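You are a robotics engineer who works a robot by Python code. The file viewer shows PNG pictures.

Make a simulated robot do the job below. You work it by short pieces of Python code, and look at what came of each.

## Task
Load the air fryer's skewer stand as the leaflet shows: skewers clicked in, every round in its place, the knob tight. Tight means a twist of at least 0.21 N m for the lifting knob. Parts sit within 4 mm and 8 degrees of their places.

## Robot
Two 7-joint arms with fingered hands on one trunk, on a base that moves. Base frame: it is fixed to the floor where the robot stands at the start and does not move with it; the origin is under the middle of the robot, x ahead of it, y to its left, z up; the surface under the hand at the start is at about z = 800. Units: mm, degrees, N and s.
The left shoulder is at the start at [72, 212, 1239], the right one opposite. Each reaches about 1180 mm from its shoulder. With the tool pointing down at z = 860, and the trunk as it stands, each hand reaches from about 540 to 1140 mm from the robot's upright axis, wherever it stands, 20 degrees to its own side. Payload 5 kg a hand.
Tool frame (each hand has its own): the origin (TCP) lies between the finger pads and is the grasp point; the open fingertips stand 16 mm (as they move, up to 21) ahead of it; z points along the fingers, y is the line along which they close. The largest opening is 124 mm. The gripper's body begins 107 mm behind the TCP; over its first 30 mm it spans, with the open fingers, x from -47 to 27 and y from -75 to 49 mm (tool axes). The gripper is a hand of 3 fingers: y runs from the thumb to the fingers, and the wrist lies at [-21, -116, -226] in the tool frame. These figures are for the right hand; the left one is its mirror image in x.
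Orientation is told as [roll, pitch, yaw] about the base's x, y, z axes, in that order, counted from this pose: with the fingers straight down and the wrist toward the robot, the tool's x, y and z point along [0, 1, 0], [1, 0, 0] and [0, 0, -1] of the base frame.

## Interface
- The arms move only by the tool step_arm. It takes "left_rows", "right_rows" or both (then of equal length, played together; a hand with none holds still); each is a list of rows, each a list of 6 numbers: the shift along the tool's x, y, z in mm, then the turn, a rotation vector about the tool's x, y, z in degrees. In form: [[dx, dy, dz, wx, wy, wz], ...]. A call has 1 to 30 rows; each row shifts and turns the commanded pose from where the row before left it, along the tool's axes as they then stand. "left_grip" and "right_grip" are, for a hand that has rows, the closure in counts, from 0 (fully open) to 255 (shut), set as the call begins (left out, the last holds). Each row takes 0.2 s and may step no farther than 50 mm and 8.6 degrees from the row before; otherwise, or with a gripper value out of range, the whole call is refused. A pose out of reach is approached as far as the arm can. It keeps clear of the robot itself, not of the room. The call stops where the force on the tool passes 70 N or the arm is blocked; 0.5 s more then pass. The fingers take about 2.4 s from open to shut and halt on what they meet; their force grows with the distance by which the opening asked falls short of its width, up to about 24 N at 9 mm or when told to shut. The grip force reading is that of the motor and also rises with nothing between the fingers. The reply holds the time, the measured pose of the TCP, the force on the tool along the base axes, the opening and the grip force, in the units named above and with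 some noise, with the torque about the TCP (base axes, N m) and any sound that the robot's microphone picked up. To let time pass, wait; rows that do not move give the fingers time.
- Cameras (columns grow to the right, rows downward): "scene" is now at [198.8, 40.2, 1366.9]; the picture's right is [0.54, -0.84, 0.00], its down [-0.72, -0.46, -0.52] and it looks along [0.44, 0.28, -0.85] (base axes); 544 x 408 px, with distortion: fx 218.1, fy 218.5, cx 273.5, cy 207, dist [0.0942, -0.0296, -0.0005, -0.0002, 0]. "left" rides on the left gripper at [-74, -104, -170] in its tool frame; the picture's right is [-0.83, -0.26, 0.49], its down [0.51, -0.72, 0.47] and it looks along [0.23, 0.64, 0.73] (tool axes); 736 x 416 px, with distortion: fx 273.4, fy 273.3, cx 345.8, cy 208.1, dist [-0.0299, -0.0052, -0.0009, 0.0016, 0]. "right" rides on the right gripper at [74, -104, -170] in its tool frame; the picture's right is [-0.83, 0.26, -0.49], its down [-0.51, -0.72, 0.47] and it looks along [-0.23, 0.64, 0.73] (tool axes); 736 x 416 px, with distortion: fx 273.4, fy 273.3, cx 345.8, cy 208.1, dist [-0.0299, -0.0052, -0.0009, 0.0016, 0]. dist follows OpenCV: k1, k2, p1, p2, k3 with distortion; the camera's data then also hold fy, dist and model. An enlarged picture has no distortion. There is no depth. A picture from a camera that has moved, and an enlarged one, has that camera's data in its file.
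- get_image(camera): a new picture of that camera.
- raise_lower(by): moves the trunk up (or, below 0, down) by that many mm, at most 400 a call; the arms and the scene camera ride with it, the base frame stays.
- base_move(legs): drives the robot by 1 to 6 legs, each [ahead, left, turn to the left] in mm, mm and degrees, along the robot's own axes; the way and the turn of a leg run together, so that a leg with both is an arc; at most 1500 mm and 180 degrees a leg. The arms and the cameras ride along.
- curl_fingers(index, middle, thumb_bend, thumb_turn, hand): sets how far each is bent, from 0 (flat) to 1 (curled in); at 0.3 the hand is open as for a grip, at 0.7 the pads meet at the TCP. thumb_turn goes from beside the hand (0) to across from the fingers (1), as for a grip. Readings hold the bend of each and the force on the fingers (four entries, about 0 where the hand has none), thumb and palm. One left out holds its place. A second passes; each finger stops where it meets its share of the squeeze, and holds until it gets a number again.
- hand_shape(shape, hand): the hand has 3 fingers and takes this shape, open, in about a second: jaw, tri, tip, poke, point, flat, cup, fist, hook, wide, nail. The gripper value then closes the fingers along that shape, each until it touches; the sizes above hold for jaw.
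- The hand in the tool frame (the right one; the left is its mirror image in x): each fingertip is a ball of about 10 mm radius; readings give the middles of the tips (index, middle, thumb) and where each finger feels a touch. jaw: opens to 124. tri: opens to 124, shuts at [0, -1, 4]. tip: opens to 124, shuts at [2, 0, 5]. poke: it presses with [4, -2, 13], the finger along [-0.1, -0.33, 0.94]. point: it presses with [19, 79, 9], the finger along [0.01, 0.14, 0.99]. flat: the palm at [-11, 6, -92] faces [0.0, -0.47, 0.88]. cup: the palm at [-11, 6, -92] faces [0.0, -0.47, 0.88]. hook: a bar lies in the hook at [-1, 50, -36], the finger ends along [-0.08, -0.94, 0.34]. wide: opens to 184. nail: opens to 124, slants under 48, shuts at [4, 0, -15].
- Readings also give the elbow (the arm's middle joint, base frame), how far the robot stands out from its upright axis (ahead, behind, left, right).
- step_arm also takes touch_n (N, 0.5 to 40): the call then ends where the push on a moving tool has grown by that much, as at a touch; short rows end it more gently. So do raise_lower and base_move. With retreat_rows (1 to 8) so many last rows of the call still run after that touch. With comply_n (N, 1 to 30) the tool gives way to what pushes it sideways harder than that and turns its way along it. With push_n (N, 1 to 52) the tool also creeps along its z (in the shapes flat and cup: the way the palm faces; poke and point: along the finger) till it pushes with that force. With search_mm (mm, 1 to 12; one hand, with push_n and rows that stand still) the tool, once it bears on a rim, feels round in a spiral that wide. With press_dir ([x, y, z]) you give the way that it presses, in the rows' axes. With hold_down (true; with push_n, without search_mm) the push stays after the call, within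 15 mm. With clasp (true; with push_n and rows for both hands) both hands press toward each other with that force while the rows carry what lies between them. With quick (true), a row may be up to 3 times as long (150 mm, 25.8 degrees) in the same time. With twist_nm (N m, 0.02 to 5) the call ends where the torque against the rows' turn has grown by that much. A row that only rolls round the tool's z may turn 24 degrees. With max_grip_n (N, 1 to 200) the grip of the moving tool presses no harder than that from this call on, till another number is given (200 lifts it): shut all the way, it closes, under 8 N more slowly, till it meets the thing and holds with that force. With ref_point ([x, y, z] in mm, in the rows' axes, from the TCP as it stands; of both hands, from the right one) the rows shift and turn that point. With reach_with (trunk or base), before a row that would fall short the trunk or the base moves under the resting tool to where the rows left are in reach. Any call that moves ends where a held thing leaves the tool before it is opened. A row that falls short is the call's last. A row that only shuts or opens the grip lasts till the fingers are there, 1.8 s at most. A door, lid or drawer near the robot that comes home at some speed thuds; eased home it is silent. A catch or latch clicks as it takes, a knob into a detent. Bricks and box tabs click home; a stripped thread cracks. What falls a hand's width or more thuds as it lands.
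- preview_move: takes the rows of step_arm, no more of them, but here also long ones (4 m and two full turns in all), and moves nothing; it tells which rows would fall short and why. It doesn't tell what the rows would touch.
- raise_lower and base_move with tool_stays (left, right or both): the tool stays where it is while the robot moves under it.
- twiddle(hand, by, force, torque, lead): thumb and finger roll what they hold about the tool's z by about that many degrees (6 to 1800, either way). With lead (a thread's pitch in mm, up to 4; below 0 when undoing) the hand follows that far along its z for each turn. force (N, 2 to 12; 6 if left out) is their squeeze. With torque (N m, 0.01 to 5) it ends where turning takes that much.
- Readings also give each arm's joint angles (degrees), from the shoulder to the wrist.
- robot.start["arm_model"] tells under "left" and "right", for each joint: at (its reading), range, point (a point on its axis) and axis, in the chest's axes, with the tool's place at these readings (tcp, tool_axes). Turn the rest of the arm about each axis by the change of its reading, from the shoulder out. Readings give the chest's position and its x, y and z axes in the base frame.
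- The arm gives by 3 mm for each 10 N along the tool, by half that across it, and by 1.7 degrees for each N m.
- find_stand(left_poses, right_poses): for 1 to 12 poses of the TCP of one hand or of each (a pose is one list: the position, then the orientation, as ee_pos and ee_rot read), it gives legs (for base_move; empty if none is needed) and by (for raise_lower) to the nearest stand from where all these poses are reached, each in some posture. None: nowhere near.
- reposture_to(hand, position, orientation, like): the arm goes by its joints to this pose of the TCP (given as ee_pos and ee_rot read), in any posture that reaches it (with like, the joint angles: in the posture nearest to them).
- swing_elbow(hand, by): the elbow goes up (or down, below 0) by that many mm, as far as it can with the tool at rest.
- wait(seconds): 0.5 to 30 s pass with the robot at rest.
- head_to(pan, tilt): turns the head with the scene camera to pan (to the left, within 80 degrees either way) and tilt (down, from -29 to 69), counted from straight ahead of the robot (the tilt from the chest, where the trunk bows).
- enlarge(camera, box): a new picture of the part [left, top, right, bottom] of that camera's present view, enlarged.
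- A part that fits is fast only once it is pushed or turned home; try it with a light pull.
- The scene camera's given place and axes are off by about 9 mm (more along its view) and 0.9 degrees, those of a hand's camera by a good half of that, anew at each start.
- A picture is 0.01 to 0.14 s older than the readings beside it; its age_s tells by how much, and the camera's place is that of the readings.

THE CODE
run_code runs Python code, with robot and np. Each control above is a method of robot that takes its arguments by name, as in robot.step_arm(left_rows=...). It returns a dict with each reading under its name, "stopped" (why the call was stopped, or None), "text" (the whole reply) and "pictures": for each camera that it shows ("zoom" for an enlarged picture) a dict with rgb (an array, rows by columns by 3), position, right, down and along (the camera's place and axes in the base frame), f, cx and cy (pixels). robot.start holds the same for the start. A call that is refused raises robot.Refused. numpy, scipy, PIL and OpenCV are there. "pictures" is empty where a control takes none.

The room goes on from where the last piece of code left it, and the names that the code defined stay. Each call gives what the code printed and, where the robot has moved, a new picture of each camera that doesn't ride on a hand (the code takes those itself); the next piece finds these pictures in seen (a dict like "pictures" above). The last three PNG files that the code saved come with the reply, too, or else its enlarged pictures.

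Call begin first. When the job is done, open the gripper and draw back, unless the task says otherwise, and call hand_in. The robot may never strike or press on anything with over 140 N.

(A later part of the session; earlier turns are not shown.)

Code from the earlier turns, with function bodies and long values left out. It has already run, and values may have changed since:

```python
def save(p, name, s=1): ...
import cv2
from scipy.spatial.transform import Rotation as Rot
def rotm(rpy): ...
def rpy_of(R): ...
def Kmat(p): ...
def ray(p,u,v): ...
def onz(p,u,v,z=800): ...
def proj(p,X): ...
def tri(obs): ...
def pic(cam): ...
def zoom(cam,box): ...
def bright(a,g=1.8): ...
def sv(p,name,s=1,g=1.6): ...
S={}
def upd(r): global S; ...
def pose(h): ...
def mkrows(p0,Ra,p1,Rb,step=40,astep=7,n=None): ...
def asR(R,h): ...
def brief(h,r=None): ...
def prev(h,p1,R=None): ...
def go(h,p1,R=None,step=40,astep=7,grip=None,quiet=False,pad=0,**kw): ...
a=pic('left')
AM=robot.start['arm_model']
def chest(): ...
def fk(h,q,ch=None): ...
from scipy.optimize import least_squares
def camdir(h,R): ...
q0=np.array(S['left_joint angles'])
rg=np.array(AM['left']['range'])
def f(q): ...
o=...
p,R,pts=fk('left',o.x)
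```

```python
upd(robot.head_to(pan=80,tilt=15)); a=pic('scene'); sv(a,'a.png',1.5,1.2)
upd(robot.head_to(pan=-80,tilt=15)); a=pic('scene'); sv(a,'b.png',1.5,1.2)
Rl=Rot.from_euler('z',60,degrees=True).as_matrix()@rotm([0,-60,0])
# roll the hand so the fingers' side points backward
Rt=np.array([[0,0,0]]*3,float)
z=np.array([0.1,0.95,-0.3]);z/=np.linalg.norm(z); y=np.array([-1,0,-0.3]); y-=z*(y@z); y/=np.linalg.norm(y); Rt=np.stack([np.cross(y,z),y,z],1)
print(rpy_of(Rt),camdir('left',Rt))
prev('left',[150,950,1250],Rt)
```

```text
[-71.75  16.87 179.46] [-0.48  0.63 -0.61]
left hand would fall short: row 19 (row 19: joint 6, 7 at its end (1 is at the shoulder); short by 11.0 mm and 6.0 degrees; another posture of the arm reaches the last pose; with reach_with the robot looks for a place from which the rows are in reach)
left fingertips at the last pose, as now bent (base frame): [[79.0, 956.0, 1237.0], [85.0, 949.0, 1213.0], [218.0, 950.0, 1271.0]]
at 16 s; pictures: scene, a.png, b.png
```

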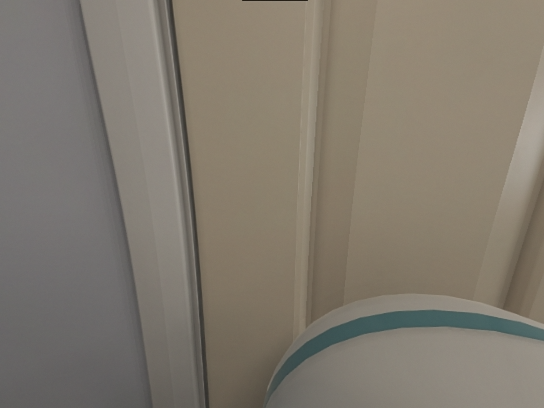

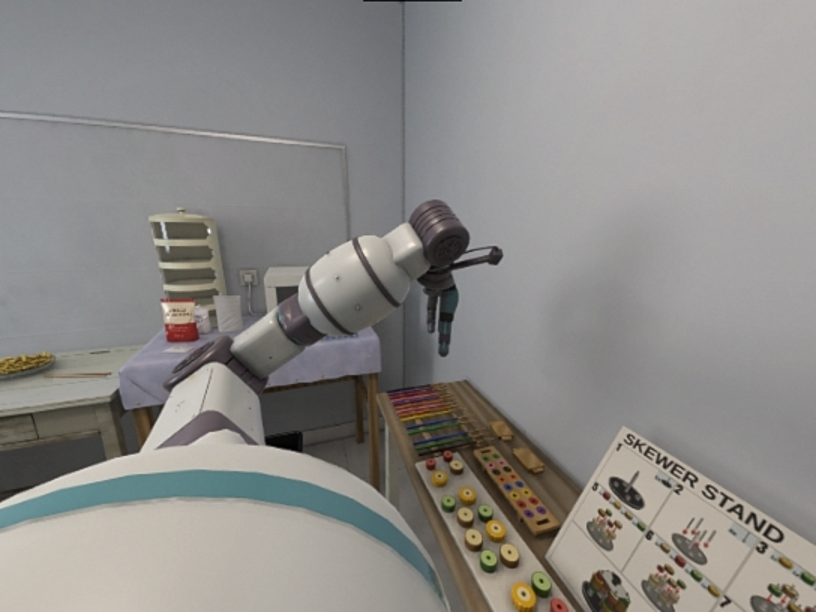

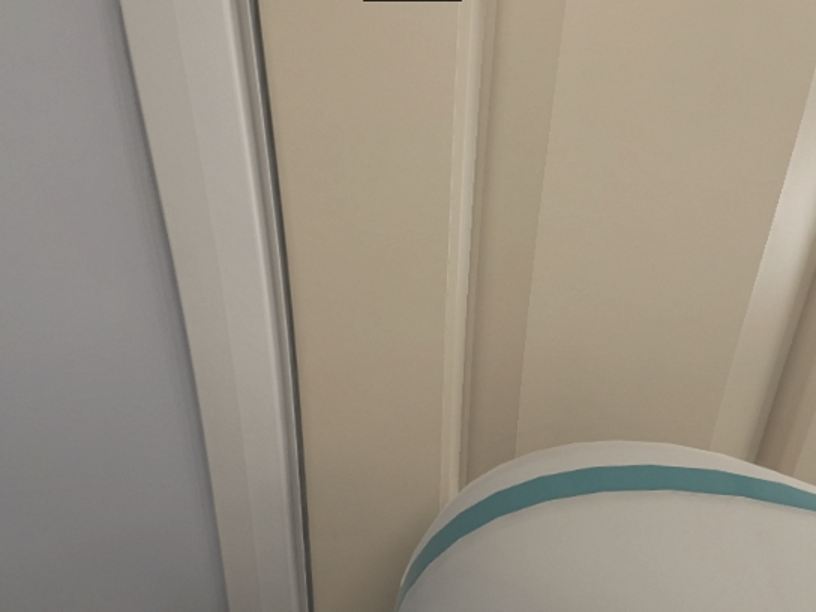

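```python
Rt2=Rot.from_euler('z',-8,degrees=True).as_matrix()@Rt
z=np.array([-0.1,0.75,-0.65]);z/=np.linalg.norm(z); y=np.array([-1,0,0.0]); y-=z*(y@z); y/=np.linalg.norm(y); Rt3=np.stack([np.cross(y,z),y,z],1)
prev('left',[150,1000,1250],Rt2)
go('left',[150,1000,1250],Rt2)
a=pic('left'); sv(a,'a.png',1.3,1.2); print(a['position'],a['along'])
print(S['left_joint angles'])
```

```text
every row is in reach
left fingertips at the last pose, as now bent (base frame): [[80.0, 1016.0, 1237.0], [85.0, 1008.0, 1214.0], [217.0, 991.0, 1271.0]]
left t 19.6 pos [148.5, 997.5, 1250.1] rot [-71.7, 16.8, 171.7] F [-0.3, 0.3, 0.1] T [-0.03, 0.05, 0.01] w 123.7 ff 0.0 elb [-123.0, 622.8, 1076.7] stop None ["left joints allow a turn about the tool's z of: [160.0, -20.0]"]
[ 194.4  852.9 1399.1] [-0.39  0.69 -0.62]
[-22.9, 54.1, 87.6, 111.4, 4.0, -109.7, 151.4]
at 20 s; pictures: scene, a.png
```

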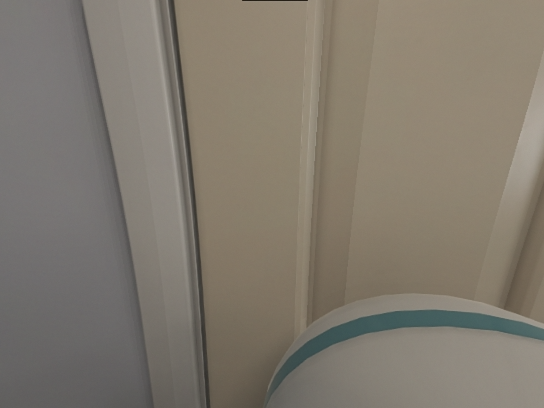

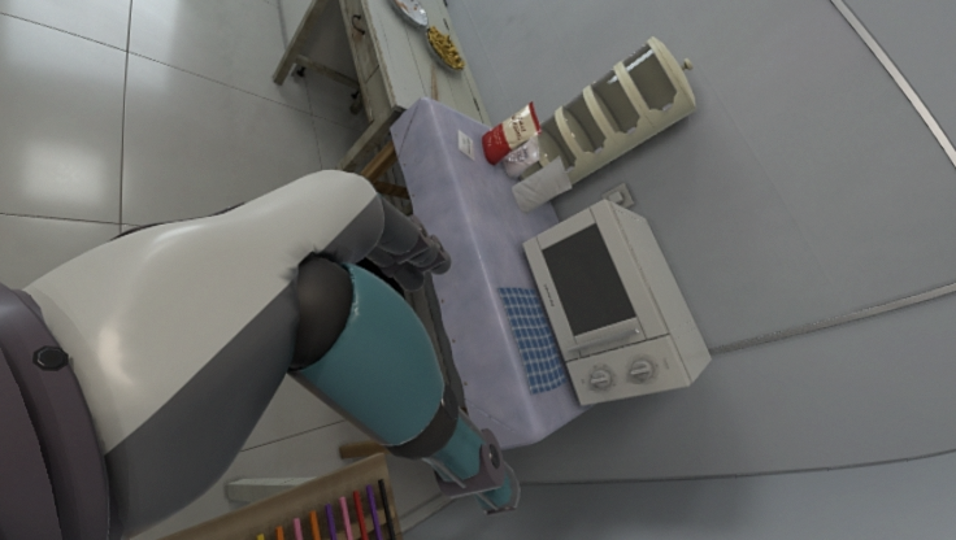

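```python
for uv in [(0,0),(0,200),(200,0),(100,100)]: print(uv,onz(a,*uv,z=0))
Rt4=Rot.from_rotvec([-35,0,0],degrees=True).as_matrix()@Rt2
Rt4=Rot.from_euler('z',10,degrees=True).as_matrix()@Rt4
print(camdir('left',Rt4))
prev('left',[200,1050,1050],Rt4)
```

```text
(0, 0) [-1383.58   307.35     0.  ]
(0, 200) [-396.95  583.55    0.  ]
(200, 0) [-2252.71  1197.03     0.  ]
(100, 100) [-984.12  794.92    0.  ]
[-0.42  0.14 -0.9 ]
every row is in reach
left fingertips at the last pose, as now bent (base frame): [[132.0, 1046.0, 1030.0], [141.0, 1027.0, 1015.0], [267.0, 1069.0, 1072.0]]
at 20 s; pictures: scene
```

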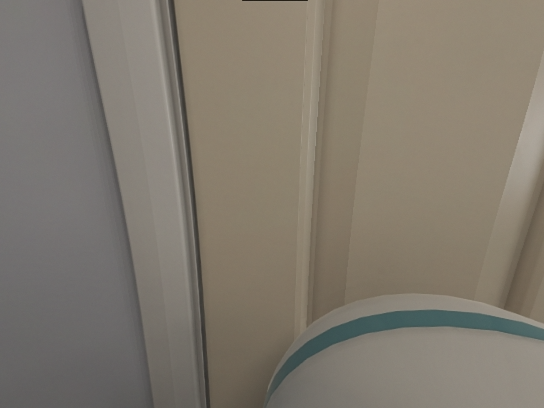

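```python
go('left',[200,1050,1100],Rt4)
a=pic('left'); sv(a,'a.png',1.3,1.2)
for uv in [(0,0),(0,200),(200,0),(100,100)]: print(uv,onz(a,*uv,z=0))
go('left',[250,900,1200],[0,0,90])
go('left',[540,650,1150],[0,0,10])
```

```text
left t 21.2 pos [203.0, 1052.2, 1100.5] rot [-35.2, 18.8, -166.9] F [0.7, 0.1, -0.4] T [-0.02, 0.02, 0.01] w 123.7 ff 0.1 elb [-58.4, 671.5, 1175.5] stop None ["left joints allow a turn about the tool's z of: [150.0, 0.0]"]
(0, 0) [-1800.79 -1285.63     0.  ]
(0, 200) [-271.23 -418.34    0.  ]
(200, 0) [-1967.63   131.22     0.  ]
(100, 100) [-919.55 -178.84    0.  ]
left t 26.6 pos [246.5, 900.7, 1200.5] rot [0.0, 0.2, 90.0] F [-0.5, -0.4, 0.4] T [0.01, 0.0, 0.02] w 123.7 ff 0.1 elb [-133.3, 644.8, 1204.4] stop None ["left joints allow a turn about the tool's z of: [140.0, -20.0]"]
left t 29.6 pos [540.6, 649.0, 1149.1] rot [-0.2, 0.0, 9.9] F [-1.1, 0.6, 1.0] T [0.02, -0.04, 0.03] w 123.7 ff 0.1 elb [6.1, 688.5, 1220.4] stop None ["left joints allow a turn about the tool's z of: [120.0, -70.0]"]
at 30 s; pictures: scene, a.png
```

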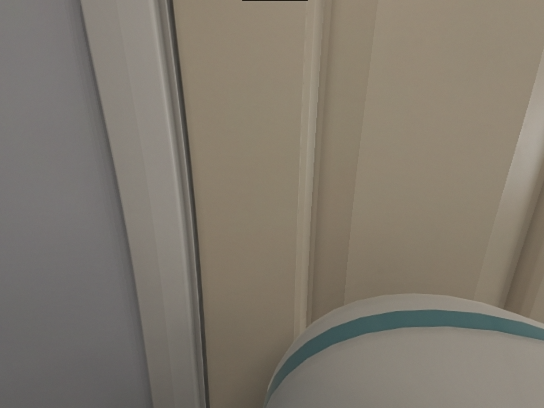

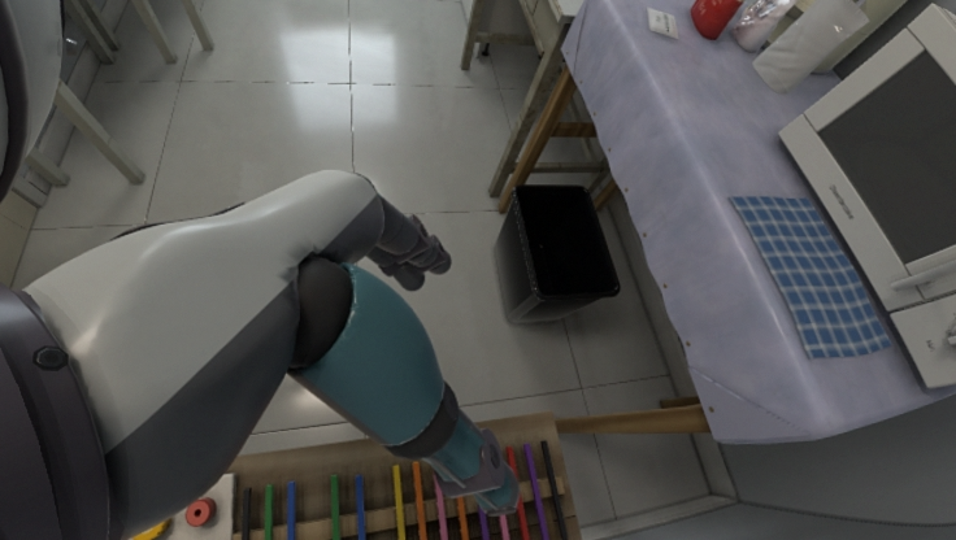

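```python
print(onz(a,106,141,z=0), onz(a,132,47,z=0))
r=upd(robot.base_move(legs=[[-90,60,0],[-130,260,0]])); print(r['text'])
upd(robot.head_to(pan=-10,tilt=45))
```

```text
[-645.39  -47.71    0.  ] [-1380.12  -154.86     0.  ]
t: 33.7
left_ee_pos: [319.9, 974.7, 1148.8]
left_ee_rot: [0.1, 0.2, 10.0]
left_wrist_force: [-0.1, 0.2, -0.6]
left_wrist_torque: [0.0, 0.0, 0.02]
left_grip_width: 123.7
left_finger_force: 0.1
left_shape: jaw
left_bend: [0.3, 0.3, 0.3, 0.97]
left_finger forces: [0.0, 0.0, 0.0, 0.1, 0.0, 0.0]
left_fingertips: [[-8.6, 70.6, 3.7], [16.0, 72.6, 5.6], [0.0, -72.3, 2.0]]
left_joint angles: [-45.3, 77.8, 92.9, 111.4, 81.9, -75.1, 19.1]
left_elbow: [-212.5, 1011.5, 1222.9]
right_ee_pos: [381.9, 335.1, 995.3]
right_ee_rot: [-0.1, -0.2, 0.1]
right_wrist_force: [0.0, 0.2, 0.0]
right_wrist_torque: [-0.04, 0.01, -0.03]
right_grip_width: 124.0
right_finger_force: 0.0
right_shape: jaw
right_bend: [0.3, 0.3, 0.3, 0.97]
right_finger forces: [0.0, 0.0, 0.0, 0.0, 0.0, 0.0]
right_fingertips: [[8.4, 70.4, 4.6], [-15.8, 71.3, 4.8], [0.9, -72.3, 1.4]]
right_joint angles: [47.0, -23.5, -17.5, 129.4, -30.0, -115.1, -2.5]
right_elbow: [31.5, 311.3, 843.3]
trunk travel left (down, up): [-434.0, 130.0]
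robot x, y, heading: [-218.7, 327.8, 0.0]
stands out: [697.0, 260.0, 776.0, 298.0]
chest position: [-165.6, 324.8, 1248.7]
chest axes: [[0.8899, 0.0007, -0.4562], [-0.001, 1.0, -0.0006], [0.4562, 0.001, 0.8899]]
head pan, tilt: [-80.0, 15.0]
at 35 s; pictures: scene
```

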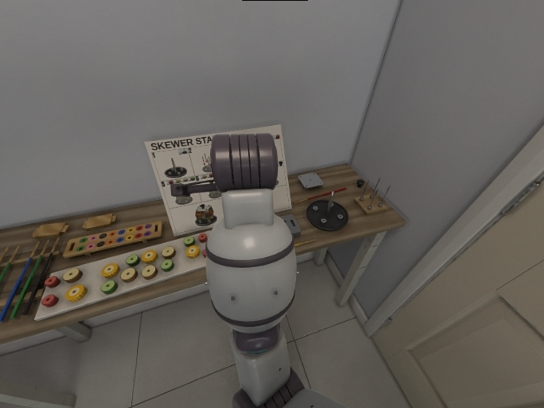

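```python
s5=seen['scene']; print(s5['position'])
z1=zoom('scene',[295,165,395,240]); sv(z1,'a.png',2)
prev('right',[400,50,1050],[0,0,-15])
go('right',[400,50,1050],[0,0,-15]); print(S['right_joint angles'])
a=pic('right'); sv(a,'b.png',1.3)
```

```text
[   5.2  308.3 1387. ]
right hand would fall short: row 1, 3, 5, 8 (row 1: joint 2, 6 at its end (1 is at the shoulder); short by 13.0 mm and 1.0 degrees; another posture of the arm reaches the last pose; with reach_with the robot looks for a place from which the rows are in reach)
right fingertips at the last pose, as now bent (base frame): [[471.0, 40.0, 1046.0], [465.0, 16.0, 1044.0], [330.0, 68.0, 1048.0]]
right t 36.3 pos [384.9, 300.5, 998.8] rot [0.0, -0.8, -1.8] F [0.1, 0.0, -0.3] T [-0.04, 0.05, -0.03] w 124.0 ff 0.0 elb [37.0, 310.8, 844.1] stop None ['right hand out of reach, approached as far as the arm can: row 2 (row 2: joint 2, 6 at its end (1 is at the shoulder); short by 38.0 mm and 2.0 degrees)', "right joints allow a turn about the tool's z of: [10.0, 0.0]"]
[47.7, -23.4, -13.5, 131.1, -30.2, -115.2, -5.4]
at 36 s; pictures: scene, a.png, b.png
```

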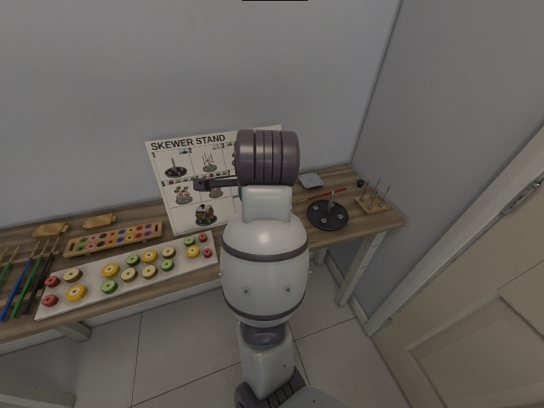

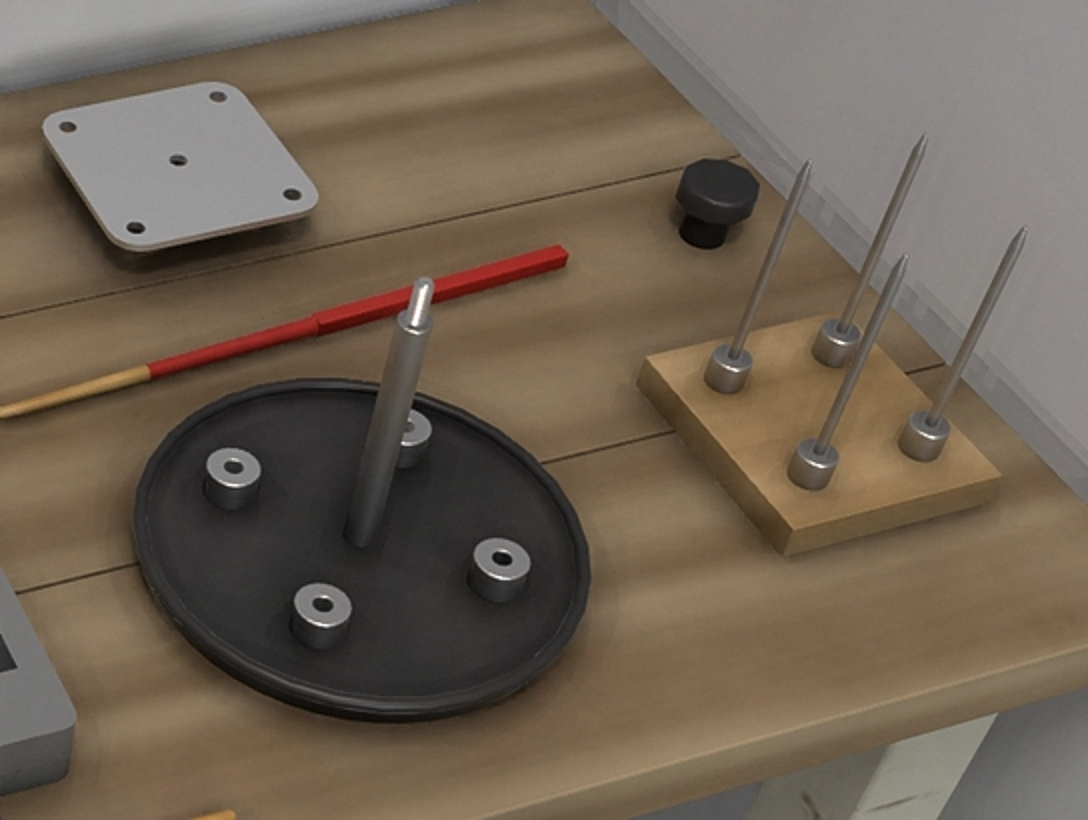

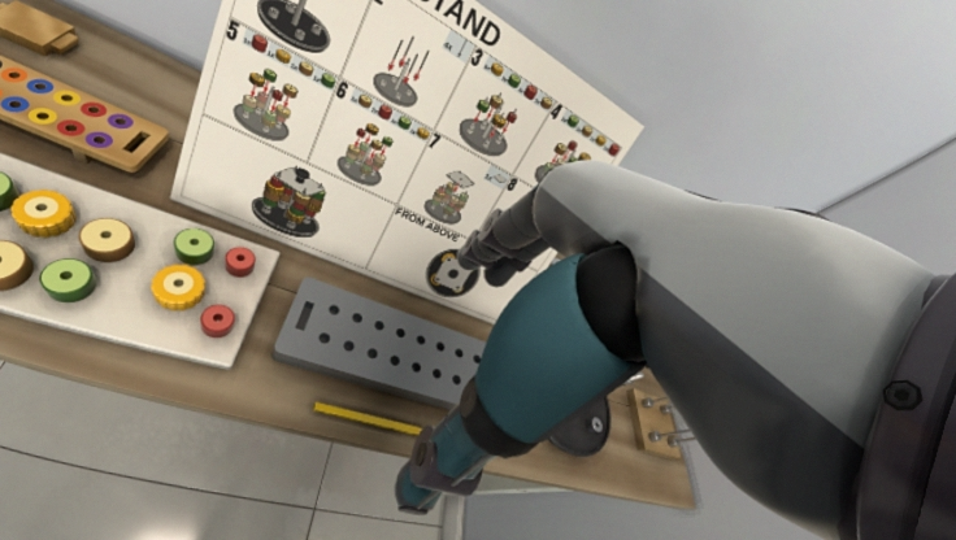

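```python
def ik(h,p,R,q0,ch=None,elb=None,w=0.05,margin=3):
    rg=np.array(AM[h]['range']);R=asR(R,h);p=np.array(p,float)
    q0=np.clip(q0,rg[:,0]+margin+.1,rg[:,1]-margin-.1)
    def f(q):
        pp,RR,pts=fk(h,q,ch)
        e=np.r_[pp-p,Rot.from_matrix(R.T@RR).as_rotvec(degrees=True)*5]
        if elb is not None: return np.r_[e,(pts[3][2]-elb)*w]
        return np.r_[e,(q-q0)*0.01]
    o=least_squares(f,q0,bounds=(rg[:,0]+margin,rg[:,1]-margin))
    pp,RR,pts=fk(h,o.x,ch)
    return o.x,np.linalg.norm(o.fun[:6]),pts
U=np.array([np.cos(np.radians(7)),np.sin(np.radians(7)),0]);V=np.array([-U[1],U[0],0]);C0=np.array([431.6,-243,800])
def uv(p): return (np.array(p)-C0)@np.stack([U,V,[0,0,1]],1)
qn=np.array([20,50,-37,100,-60,-80,0.])
for p,r in [([420,50,1020],[0,0,-15]),([520,-150,900],[0,0,-20]),([520,20,860],[0,0,45]),([520,20,860],[0,0,-45]),([730,0,830],[0,0,0])]:
    for ez in (950,1050,1150,1250):
        q,e,pts=ik('right',p,r,qn,elb=ez); print(p,r,ez,q.round(),round(e,1),pts[3].round(),'wall',uv(pts[3])[1].round(),uv(pts[5])[1].round())
```

```text
[420, 50, 1020] [0, 0, -15] 950 [  62.   43.  -19.  130.   34. -112.   50.] 0.1 [  84. -204.  965.] wall 81.0 316.0
[420, 50, 1020] [0, 0, -15] 1050 [  71.   55.  -34.  130.   43. -103.   62.] 0.0 [  75. -267. 1050.] wall 20.0 316.0
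[420, 50, 1020] [0, 0, -15] 1150 [ 90.  65. -58. 130.  50. -93.  72.] 0.0 [  69. -305. 1150.] wall -17.0 316.0
[420, 50, 1020] [0, 0, -15] 1250 [120.  68. -93. 130.  55. -82.  80.] 0.0 [  66. -315. 1250.] wall -27.0 316.0
[520, -150, 900] [0, 0, -20] 950 [ 50.  47.  -8. 106.  32. -86.  34.] 0.0 [  11. -234.  950.] wall 60.0 115.0
[520, -150, 900] [0, 0, -20] 1050 [ 58.  62. -28. 106.  41. -76.  48.] 0.0 [   2. -301. 1050.] wall -5.0 115.0
[520, -150, 900] [0, 0, -20] 1150 [ 82.  72. -61. 106.  48. -66.  59.] 0.0 [   9. -331. 1150.] wall -35.0 115.0
[520, -150, 900] [0, 0, -20] 1250 [ 125.   72. -114.  106.   52.  -55.   69.] 0.0 [  30. -332. 1250.] wall -39.0 115.0
[520, 20, 860] [0, 0, 45] 950 [ 56.  44. -20. 100.  66. -76. -22.] 0.0 [  54. -212.  950.] wall 77.0 162.0
[520, 20, 860] [0, 0, 45] 1050 [ 69.  57. -44. 100.  77. -61. -16.] 0.0 [  59. -276. 1050.] wall 13.0 162.0
[520, 20, 860] [0, 0, 45] 1150 [ 93.  64. -78. 100.  86. -46. -13.] 0.0 [  76. -301. 1150.] wall -14.0 162.0
[520, 20, 860] [0, 0, 45] 1250 [ 123.   62. -117.  100.   98.  -32.  -14.] 0.0 [ 104. -295. 1250.] wall -11.0 162.0
[520, 20, 860] [0, 0, -45] 950 [  63.   41.  -37.  109.   17. -105.   76.] 0.0 [  97. -181.  950.] wall 103.0 328.0
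[520, 20, 860] [0, 0, -45] 1050 [ 79.  51. -60. 109.  30. -99.  91.] 0.0 [ 121. -236. 1050.] wall 45.0 328.0
[520, 20, 860] [0, 0, -45] 1150 [100.  54. -87. 109.  40. -90. 103.] 0.0 [ 147. -254. 1150.] wall 24.0 328.0
[520, 20, 860] [0, 0, -45] 1250 [ 122.   52. -115.  109.   49.  -80.  113.] 0.0 [ 175. -241. 1250.] wall 33.0 328.0
[730, 0, 830] [0, 0, 0] 950 [ 72.  24. -20.  70.  27. -71.   9.] 0.0 [187. -72. 950.] wall 200.0 198.0
[730, 0, 830] [0, 0, 0] 1050 [ 85.  39. -56.  70.  47. -59.  27.] 0.0 [ 195. -164. 1050.] wall 107.0 198.0
[730, 0, 830] [0, 0, 0] 1150 [103.  43. -89.  70.  61. -47.  38.] 0.0 [ 215. -188. 1150.] wall 81.0 198.0
[730, 0, 830] [0, 0, 0] 1250 [ 122.   39. -124.   70.   75.  -32.   47.] 0.0 [ 243. -165. 1250.] wall 101.0 198.0
at 36 s; pictures: none, as the robot has not moved
```

```python
def chest_at(x,y,hd):
    Rz=Rot.from_euler('z',hd,degrees=True).as_matrix()
    return np.array([x,y,0])+Rz@np.array([55.5,-1.5,1248.5]), Rz@np.array([[0.8896,0,-0.4566],[0,1,0],[0.4566,0,0.8896]]).T
ql=np.array([30,60,37,100,60,-80,0.])
tests=[([520,-170,880],[0,0,-45]),([520,20,850],[0,0,45]),([520,20,980],[0,0,45]),([520,20,980],[0,0,-45]),([730,0,830],[0,0,0]),([330,820,820],[0,0,0]),([400,450,820],[0,0,0]),([400,450,1000],[0,0,0])]
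for b in [(-219,328,0),(-260,380,-10),(-230,420,-20)]:
    print(b);ch=chest_at(*b)
    for p,r in tests:
        q,e,pts=ik('left',p,r,ql,ch=ch,elb=1120); print('  ',p,r,q.round(),round(e,1),pts[3].round())
```

```text
(-219, 328, 0)
   [520, -170, 880] [0, 0, -45] [104. -20. -89.  52.  57. -54.  34.] 5.5 [ 280.  341. 1140.]
   [520, 20, 850] [0, 0, 45] [ 102.  -16.  -91.   60.   44. -105.  119.] 0.0 [ 289.  373. 1120.]
   [520, 20, 980] [0, 0, 45] [ 110.  -15.  -86.   64.   49. -112.  117.] 0.3 [ 304.  380. 1189.]
   [520, 20, 980] [0, 0, -45] [102.   3. -74.  84.  53. -71.  33.] 0.0 [ 319.  530. 1120.]
   [730, 0, 830] [0, 0, 0] [103. -20. -90.  27.  47. -56.  60.] 21.7 [ 278.  341. 1133.]
   [330, 820, 820] [0, 0, 0] [-10.  74.  19. 122.  49. -50.  34.] 0.0 [-192. 1001. 1120.]
   [400, 450, 820] [0, 0, 0] [ 96.  51. -94. 127.  30. -76.  85.] 0.0 [ 158.  890. 1120.]
   [400, 450, 1000] [0, 0, 0] [ 94.  50. -65. 133.  47. -95.  72.] 0.0 [ 164.  885. 1120.]
(-260, 380, -10)
   [520, -170, 880] [0, 0, -45] [100. -20. -73.  37.  48. -56.  23.] 0.0 [ 231.  310. 1120.]
   [520, 20, 850] [0, 0, 45] [ 102.  -12.  -87.   51.   41. -103.  116.] 0.0 [ 263.  364. 1120.]
   [520, 20, 980] [0, 0, 45] [ 108.  -11.  -79.   56.   42. -112.  112.] 0.3 [ 278.  371. 1174.]
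   [520, 20, 980] [0, 0, -45] [101.   8. -71.  78.  52. -71.  32.] 0.0 [ 311.  528. 1120.]
   [730, 0, 830] [0, 0, 0] [104. -20. -89.  11.  52. -50.  55.] 32.2 [ 234.  306. 1142.]
   [330, 820, 820] [0, 0, 0] [-25.  69.  34. 125.  45. -52.  41.] 0.0 [-175. 1038. 1120.]
   [400, 450, 820] [0, 0, 0] [ 94.  56. -90. 125.  30. -78.  88.] 0.0 [ 184.  896. 1120.]
   [400, 450, 1000] [0, 0, 0] [ 91.  54. -62. 131.  46. -97.  75.] 0.0 [ 189.  891. 1120.]
(-230, 420, -20)
   [520, -170, 880] [0, 0, -45] [102.  -8. -78.  48.  49. -58.  35.] 0.0 [ 303.  344. 1120.]
   [520, 20, 850] [0, 0, 45] [ 102.   -2.  -87.   59.   45. -107.  123.] 0.0 [ 326.  383. 1120.]
   [520, 20, 980] [0, 0, 45] [ 114.   -1.  -89.   64.   56. -112.  124.] 0.4 [ 344.  389. 1211.]
   [520, 20, 980] [0, 0, -45] [101.  18. -71.  86.  50. -73.  40.] 0.0 [ 373.  544. 1120.]
   [730, 0, 830] [0, 0, 0] [100. -18.  -5.  11. -28. -57.  48.] 1.6 [ 275.  297. 1136.]
   [330, 820, 820] [0, 0, 0] [-41.  54.  49. 132.  40. -53.  43.] 0.0 [-169. 1050. 1120.]
   [400, 450, 820] [0, 0, 0] [ 87.  64. -86. 132.  28. -84.  95.] 0.0 [ 253.  907. 1120.]
   [400, 450, 1000] [0, 0, 0] [  84.   62.  -55.  139.   46. -102.   82.] 0.0 [ 258.  901. 1120.]
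at 36 s; pictures: none, as the robot has not moved
```

```python
r=upd(robot.base_move(legs=[[-10,100,0],[0,0,-15]])); brief('right'); brief('left'); print(S['robot x, y, heading'])
for ez in (900,950,1000):
    q,e,pts=ik('right',[430,60,1040],[0,0,-15],qn,elb=ez); print(q.round(),e,pts[3].round(),uv(pts[3]).round())
```

```text
right t 38.9 pos [346.4, 242.0, 999.6] rot [0.0, -0.7, -17.0] F [-0.4, 0.1, 0.5] T [0.01, -0.02, 0.0] w 124.0 ff 0.1 elb [17.0, 342.1, 842.9] stop None 
left t 38.9 pos [460.0, 910.7, 1149.5] rot [0.1, 0.2, -5.3] F [-1.4, -0.2, 0.0] T [-0.02, -0.01, 0.0] w 123.7 ff 0.1 elb [-42.7, 1081.6, 1220.6] stop None 
[-228.3, 424.3, -15.2]
[  69.   22.  -18.  117.   25. -112.   27.] 0.17328064757096784 [ 50. -47. 928.] [-354.  241.  128.]
[  71.   27.  -23.  117.   30. -109.   33.] 3.131877946111725e-12 [ 41. -82. 950.] [-368.  208.  150.]
[  76.   36.  -32.  117.   38. -104.   42.] 2.1140708820406516e-13 [  24. -137. 1000.] [-391.  155.  200.]
at 39 s; pictures: scene
```

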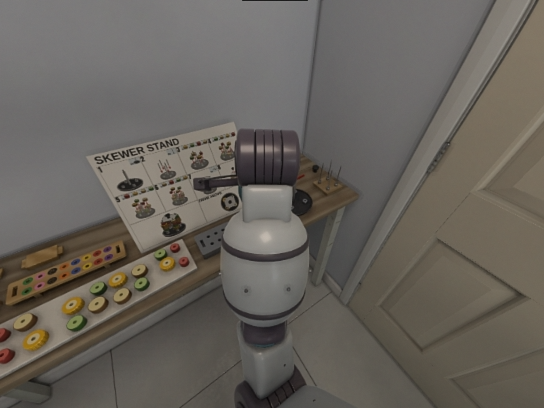

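```python
r=upd(robot.reposture_to(hand='right',position=[430,60,1040],orientation=[0,0,-15],like=[73,31,-27,117,34,-107,37])); brief('right'); print(S['right_joint angles'],S['chest position'],S['chest axes'])
a=pic('right'); sv(a,'a.png',1.3)
```

```text
right t 43.2 pos [430.0, 59.0, 1039.8] rot [0.1, 0.1, -15.2] F [-0.6, 0.0, -0.7] T [-0.01, -0.01, -0.02] w 124.0 ff 0.1 elb [19.0, -164.1, 1029.9] stop None 
[79.7, 39.7, -37.8, 116.7, 41.5, -100.7, 46.1] [-177.4, 410.3, 1248.2] [[0.8579, -0.2334, -0.4577], [0.2624, 0.965, -0.0001], [0.4417, -0.12, 0.8891]]
at 43 s; pictures: scene, a.png
```

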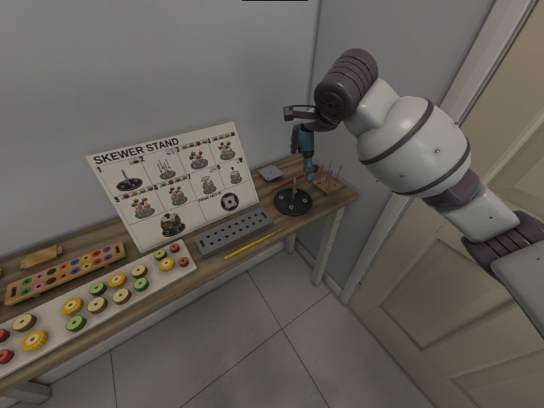

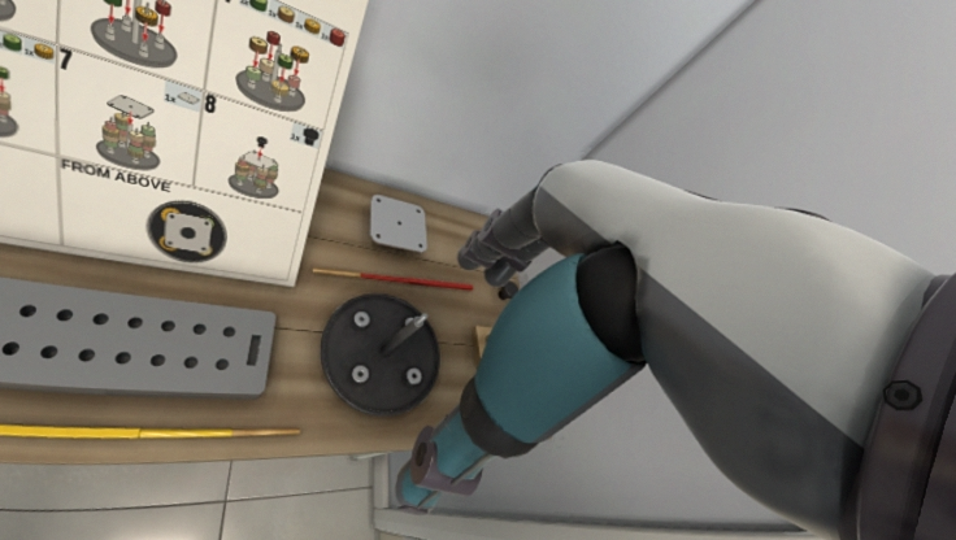

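```python
go('right',[400,150,1040],[0,0,60]); print(S['right_joint angles'])
def handview(cam,P,half):
    p=pic(cam); u,v=proj(p,P); d=np.linalg.norm(np.array(P)-p['position']); hw=half/d*p['f']
    H,W=p['rgb'].shape[:2]; hh=hw*H/W if cam=='scene' else hw*0.75
    return zoom(cam,[max(0,u-hw),max(0,v-hh),min(W,u+hw),min(H,v+hh)])
ims=[]
for sh in ('jaw','tip','nail'):
    upd(robot.hand_shape(shape=sh,hand='right'))
    for g in (170,255):
        upd(robot.step_arm(right_rows=[[0]*6]*2,right_grip=g,max_grip_n=8)); 
        upd(robot.step_arm(right_rows=[[0]*6]*4))
        print(sh,g,S['right_grip_width'],S['right_fingertips'],S['right_bend'])
        z=handview('scene',pose('right')[0]+[0,0,45],130); ims.append(bright(z['rgb'],1.5))
print([i.shape for i in ims])
def mont(ims,cols,size=None):
    h=max(i.shape[0] for i in ims);w=max(i.shape[1] for i in ims)
    if size: ims=[cv2.resize(i,(int(i.shape[1]*size/h),int(i.shape[0]*size/h)),interpolation=cv2.INTER_CUBIC) for i in ims]; h=max(i.shape[0] for i in ims);w=max(i.shape[1] for i in ims)
    rows=(len(ims)+cols-1)//cols;M=np.zeros((rows*h,cols*w,3),np.uint8)
    for k,i in enumerate(ims): M[(k//cols)*h:(k//cols)*h+i.shape[0],(k%cols)*w:(k%cols)*w+i.shape[1]]=i
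    return M
sv(mont([ims[i] for i in (0,2,4,1,3,5)],3),'a.png',g=1)
a=pic('right'); sv(a,'b.png',1.3)
```

```text
right t 45.8 pos [399.6, 151.4, 1040.3] rot [-0.1, 0.2, 60.5] F [-0.5, 0.3, 0.0] T [-0.03, -0.02, 0.0] w 124.0 ff 0.0 elb [38.8, -150.4, 1033.3] stop None ["right joints allow a turn about the tool's z of: [200.0, -160.0]"]
[81.5, 37.4, -37.2, 108.2, 82.9, -89.4, -20.4]
jaw 170 41.5 [[7.3, 29.6, 4.6], [-14.7, 31.0, 5.2], [0.0, -31.5, 3.3]] [0.57, 0.56, 0.57, 1.0]
jaw 255 0.0 [[8.9, 6.4, 5.3], [-14.8, 4.1, 4.9], [0.2, -7.8, 3.0]] [0.7, 0.71, 0.71, 1.0]
tip 170 41.0 [[0.6, 30.3, 4.5], [-13.1, -3.9, -57.6], [-0.8, -31.7, 3.7]] [0.56, 0.93, 0.57, 1.0]
tip 255 0.0 [[3.9, 3.8, 5.2], [-12.3, -3.7, -58.0], [0.3, -11.8, 3.7]] [0.68, 0.93, 0.7, 1.0]
nail 170 41.8 [[3.0, 31.9, -15.5], [-12.3, -3.7, -58.0], [3.5, -32.3, -15.7]] [0.67, 0.93, 0.49, 1.0]
nail 255 0.0 [[7.1, 5.2, -15.0], [-12.8, -2.8, -70.2], [2.9, -9.4, -16.9]] [0.76, 1.0, 0.54, 1.0]
[(410, 544, 3), (410, 544, 3), (410, 544, 3), (410, 544, 3), (410, 544, 3), (410, 544, 3)]
at 68 s; pictures: scene, a.png, b.png
```

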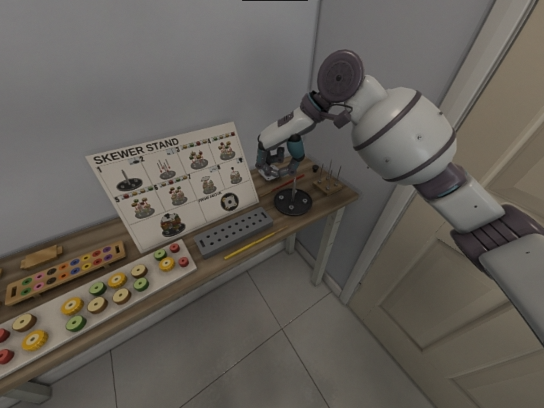

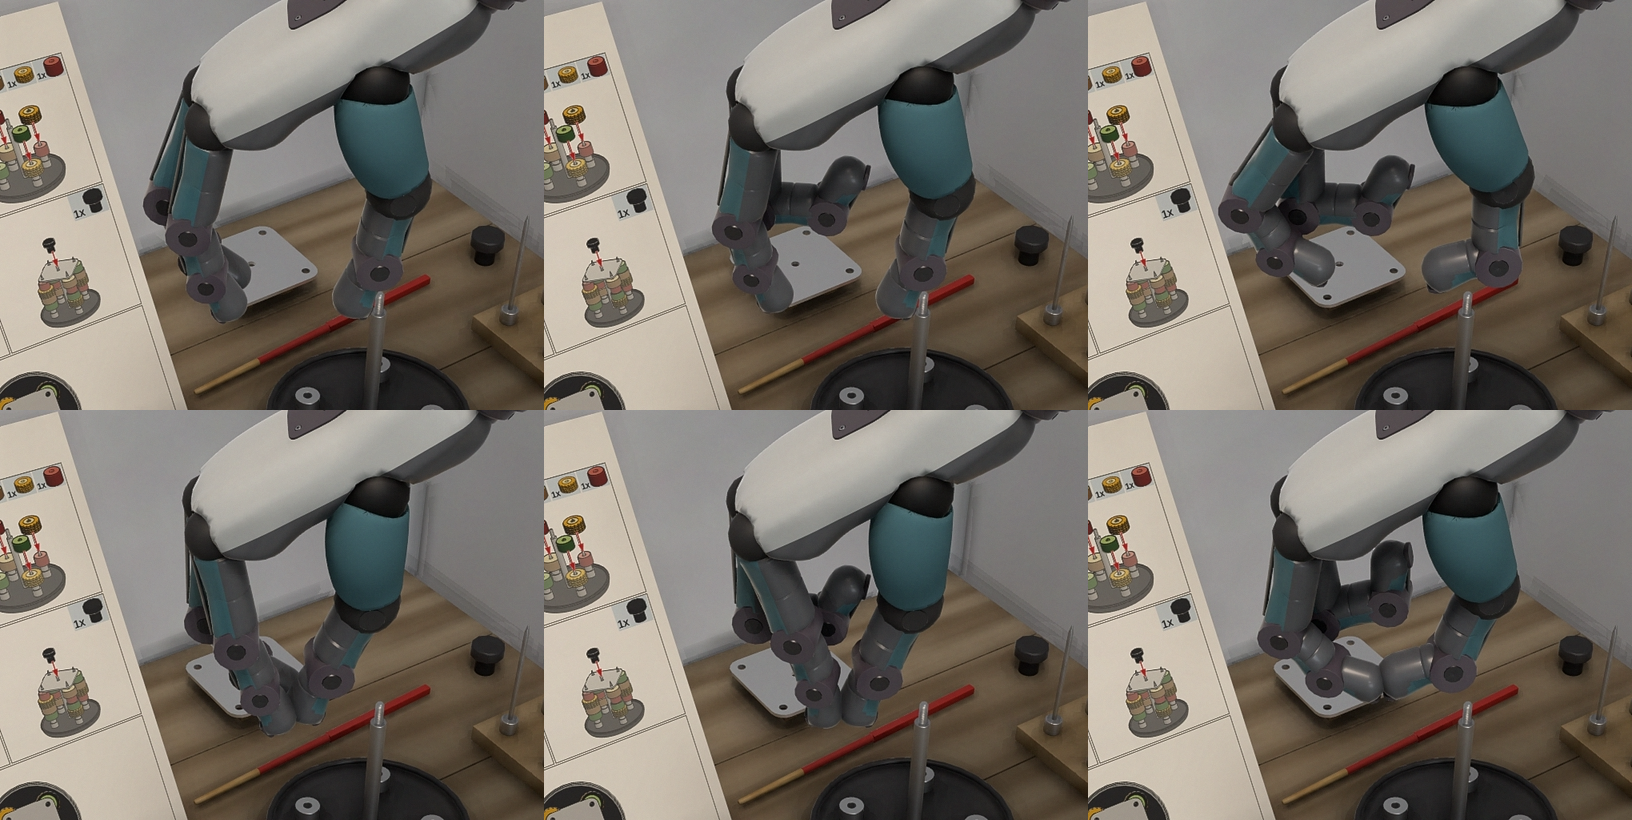

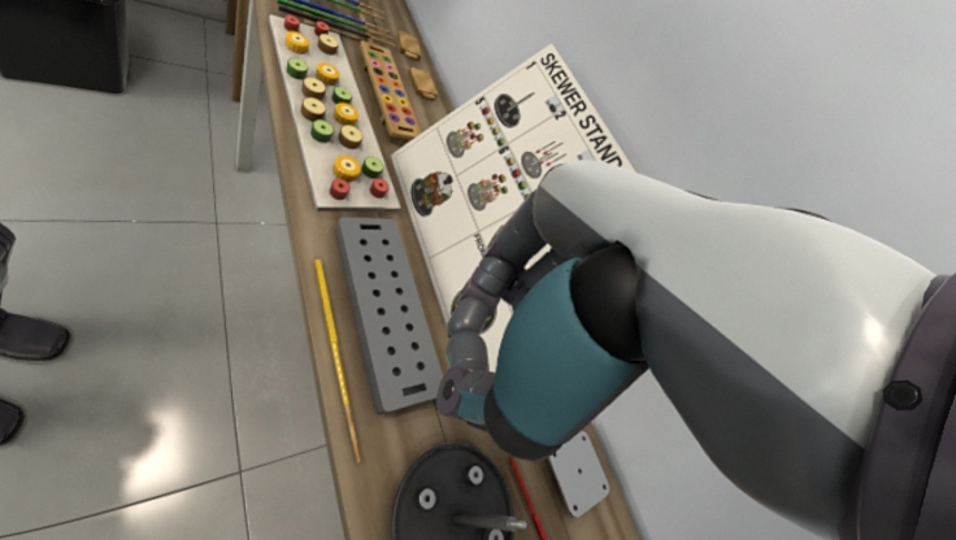

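```python
upd(robot.hand_shape(shape='jaw',hand='right'))
upd(robot.step_arm(right_rows=[[0]*6]*2,right_grip=200,max_grip_n=200))
def zoom_at(cam,P,half,base=None):
    """enlarged picture around 3D point(s) P, with half-size margin in mm"""
    p=base or pic(cam); P=np.atleast_2d(np.array(P,float)); uvs=np.atleast_2d(proj(p,P))
    d=np.linalg.norm(P.mean(0)-p['position']); m=half/d*p['f']
    c=(uvs.max(0)+uvs.min(0))/2; hw=(uvs.max(0)-uvs.min(0))/2+m
    H,W=p['rgb'].shape[:2]
    box=[max(0,c[0]-hw[0]),max(0,c[1]-hw[1]),min(W,c[0]+hw[0]),min(H,c[1]+hw[1])]
    z=zoom(cam,box); z['cam']=cam; return z
def rect(p,c,half,res=0.2,z=None,e1=(0,-1,0),e2=(-1,0,0)):
    """view resampled on a plane through c; picture right = e1, down = e2"""
    hx,hy=(half,half) if np.isscalar(half) else half
    xs=np.arange(-hx,hx+res/2,res);ys=np.arange(-hy,hy+res/2,res)
    X,Y=np.meshgrid(xs,ys);c=np.array(c,float);e1=np.array(e1,float);e2=np.array(e2,float)
    P=c+X[...,None]*e1+Y[...,None]*e2
    m=projf(p,P.reshape(-1,3)).reshape(X.shape+(2,)).astype(np.float32)
    return cv2.remap(p['rgb'],m[...,0],m[...,1],cv2.INTER_CUBIC)
def projf(p,X):
    X=np.array(X,float)-p['position'];z=X@p['along'];x=X@p['right']/z;y=X@p['down']/z
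    d=p.get('dist',None)
    if d is not None:
        r2=x*x+y*y;k=1+d[0]*r2+d[1]*r2*r2+d[4]*r2**3
        x,y=x*k+2*d[2]*x*y+d[3]*(r2+2*x*x),y*k+d[2]*(r2+2*y*y)+2*d[3]*x*y
    return np.stack([x*p['f']+p['cx'],y*p.get('fy',p['f'])+p['cy']],-1)
a=pic('right')
zz=zoom_at('right',[460,273,825],140,a); print(zz['rgb'].shape,zz['f'])
sv(zz,'a.png'); sv(rect(zz,[460,273,825],(160,70),0.3),'b.png')
zs=zoom_at('scene',[460,273,825],140); sv(rect(zs,[460,273,825],(160,70),0.3),'c.png')
```

```text
(416, 736, 3) 675.9
at 72 s; pictures: scene, a.png, b.png, c.png
```

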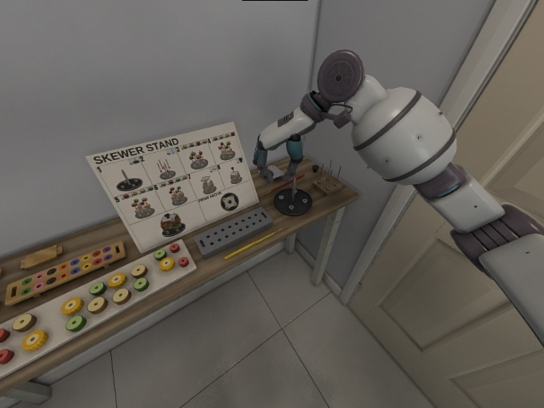

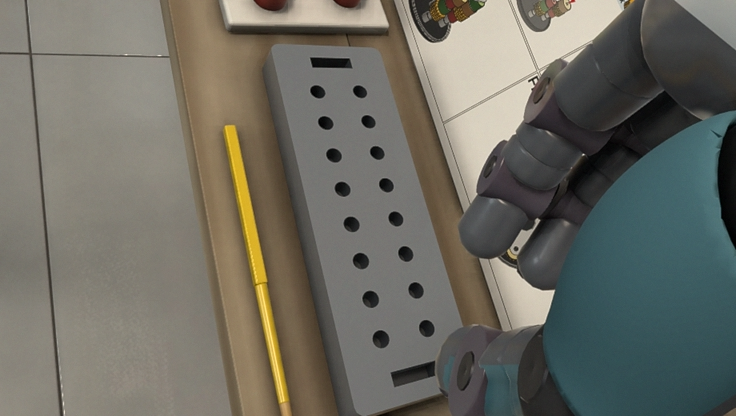

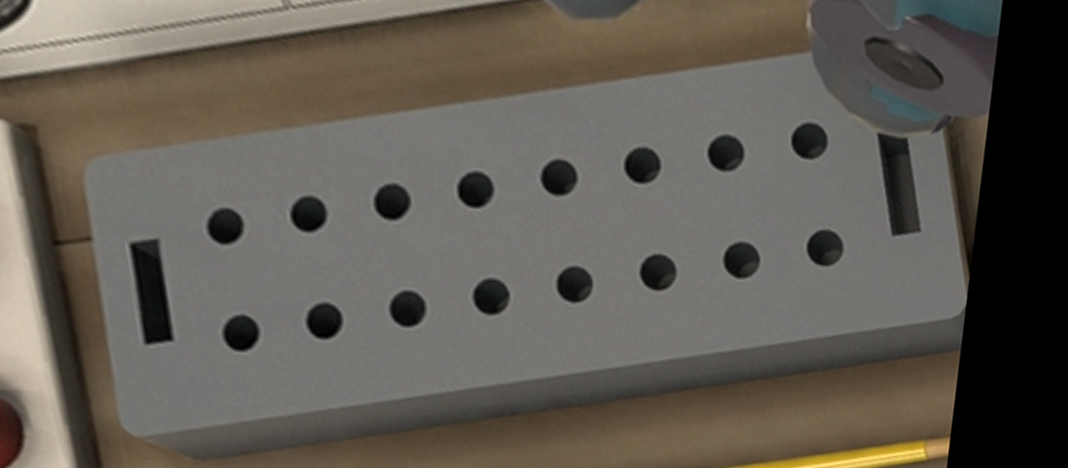

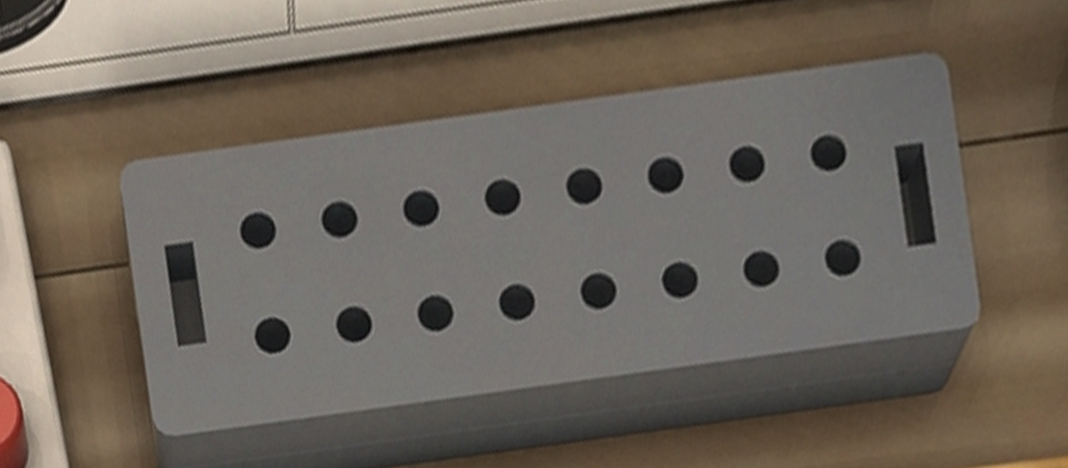

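```python
from scipy.ndimage import map_coordinates, gaussian_filter
def circ_fit(img,c0,r0,pol=1,band=0.3,nang=72,arc=None,fixr=False):
    """img float 2D; edge going outward rises if pol=1, falls if -1, either if 0"""
    c=np.array(c0,float);r=r0
    ang=np.linspace(0,2*np.pi,nang,endpoint=False) if arc is None else np.radians(np.linspace(arc[0],arc[1],nang))
    for it in range(3):
        b=max(3,band*r0*(1 if it==0 else 0.6));rs=np.arange(r-b,r+b,0.25)
        xs=c[0]+np.cos(ang)[:,None]*rs;ys=c[1]+np.sin(ang)[:,None]*rs
        if img.ndim==2:
            v=map_coordinates(img,[ys,xs],order=1,mode='nearest');g=np.gradient(v,axis=1);g=g*pol if pol else abs(g)
        else:
            g=np.sqrt(sum(np.gradient(map_coordinates(img[...,k],[ys,xs],order=1,mode='nearest'),axis=1)**2 for k in range(img.shape[2])))
        g=gaussian_filter(g,(0,2));k=g.argmax(1);w=g.max(1)
        px=xs[np.arange(len(ang)),k];py=ys[np.arange(len(ang)),k]
        ok=w>0.25*np.median(w)
        f=(lambda q:np.hypot(px[ok]-q[0],py[ok]-q[1])-(r0 if fixr else q[2]))
        o=least_squares(f,[c[0],c[1],r],loss='cauchy',f_scale=0.7)
        c=o.x[:2];r=r0 if fixr else o.x[2]
    res=f(o.x)
    return c,r,np.mean(abs(res)<1.5)*ok.mean(),np.median(w)
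def find_hole(p,P,rad,search=8,res=0.15,ring=1.5,pol=1):
    half=search+rad*ring+2
    im=rect(p,P,half,res).astype(np.float32);g=gaussian_filter(im.mean(2),1.0)
    n=int(rad*ring/res);yy,xx=np.mgrid[-n:n+1,-n:n+1];rr=np.hypot(xx,yy)*res
    T=np.where(rr<rad,-1.,1.)*pol;M=(rr<=rad*ring).astype(np.float32);T=(T-T[M>0].mean())*M
    cc=cv2.matchTemplate(g,T.astype(np.float32),cv2.TM_CCORR);y,x=np.unravel_index(cc.argmax(),cc.shape)
    c,r,q,w=circ_fit(g,(x+n,y+n),rad/res,pol)
    X=np.array(P,float)+np.array([-(c[1]*res-half),-(c[0]*res-half),0])
    return X,r*res,q,w
def px2w(c,half,res,u,v):
    hx,hy=(half,half) if np.isscalar(half) else half
    return np.array(c,float)+np.array([-(v*res-hy),-(u*res-hx),0])
A=px2w([460,273,825],(160,70),0.3,225,226);B=px2w([460,273,825],(160,70),0.3,809,140);Cc=px2w([460,273,825],(160,70),0.3,241,332)
RH=np.array([A+(B-A)*i/7+(Cc-A)*j for j in range(2) for i in range(8)])
print([find_hole(zz,P,5.2) for P in RH[:3]])
VIEWS=[]
def visible(p,P,cam,m=15):
    u,v=proj(p,P);H,W=p['rgb'].shape[:2]
    if (np.array(P)-p['position'])@p['along']<50: return False
    return m<u<W-m and m<v<H-m
def collect(cam,targets):
    p=pic(cam);d={'cam':cam,'full':p,'S':{k:S[k] for k in S if k.startswith(cam) or k.startswith('chest')}}
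    for n,(P,half) in targets.items():
        P=np.atleast_2d(P)
        if visible(p,P.mean(0),cam): d[n]=zoom_at(cam,P,half,p)
    VIEWS.append(d);return d
TG={'rackA':(RH[[0,3,8,11]],18),'rackB':(RH[[4,7,12,15]],18),'stand':([[520,20,820]],75),'plate':([[730,0,815]],60),'skew':([[520,-150,815],[520,-150,930]],60)}
poses=[([400,150,1040],[0,0,60]),([420,170,960],[0,0,30]),([400,200,960],[0,0,-10]),([420,120,1000],[0,0,-30]),([430,60,990],[0,-15,0]),([450,100,1000],[20,0,30]),([420,220,980],[0,15,85]),([430,150,1000],[-15,10,10]),([500,-20,1010],[0,0,0]),([520,-60,1020],[0,0,-35]),([560,-20,1020],[0,10,20])]
for p_,r_ in poses:
    q,e,pts=ik('right',p_,r_,S['right_joint angles'],elb=1030); print(p_,r_,q.round(),round(e,1),uv(pts[3]).round(),uv(pts[5]).round())
```

```text
[(array([462.25, 365.53, 825.  ]), np.float64(5.325768054608383), np.float64(0.9861111111111112), np.float32(2.0068488)), (array([465.9 , 340.51, 825.  ]), np.float64(5.335591497988234), np.float64(0.9861111111111112), np.float32(2.0879812)), (array([469.58, 315.47, 825.  ]), np.float64(5.334817475908151), np.float64(1.0), np.float32(2.0150495))]
[400, 150, 1040] [0, 0, 60] [ 81.  37. -37. 108.  82. -90. -20.] 0.0 [-381.  141.  230.] [-36. 289. 466.]
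[420, 170, 960] [0, 0, 30] [ 80.  42. -50. 114.  61. -76.  13.] 0.0 [-411.  126.  230.] [-59. 346. 386.]
[400, 200, 960] [0, 0, -10] [ 83.  37. -58. 123.  37. -96.  61.] 0.0 [-370.  147.  230.] [-94. 457. 386.]
[420, 120, 1000] [0, 0, -30] [  83.   36.  -50.  119.   34. -108.   68.] 0.0 [-368.  149.  230.] [-73. 414. 426.]
[430, 60, 990] [0, -15, 0] [ 71.  51. -42. 122.  38. -70.  40.] 0.0 [-501.   97.  230.] [-136.  300.  378.]
[450, 100, 1000] [20, 0, 30] [ 79.  41. -38.  97.  84. -79.   2.] 0.0 [-409.  128.  230.] [ -8. 204. 405.]
[420, 220, 980] [0, 15, 85] [  86.   25.  -48.   99.   78. -102.  -38.] 0.0 [-290.  208.  230.] [ 55. 404. 428.]
[430, 150, 1000] [-15, 10, 10] [  85.   31.  -49.  113.   42. -105.   25.] 0.0 [-330.  174.  230.] [-31. 424. 440.]
[500, -20, 1010] [0, 0, 0] [ 79.  40. -35. 100.  50. -85.  20.] 0.0 [-407.  128.  230.] [-22. 206. 436.]
[520, -60, 1020] [0, 0, -35] [ 82.  35. -36.  97.  30. -99.  48.] 0.0 [-368.  149.  230.] [ 10. 232. 446.]
[560, -20, 1020] [0, 10, 20] [ 85.  23. -23.  78.  47. -99. -13.] 0.0 [-289.  210.  230.] [ 87. 168. 462.]
at 72 s; pictures: none, as the robot has not moved
```

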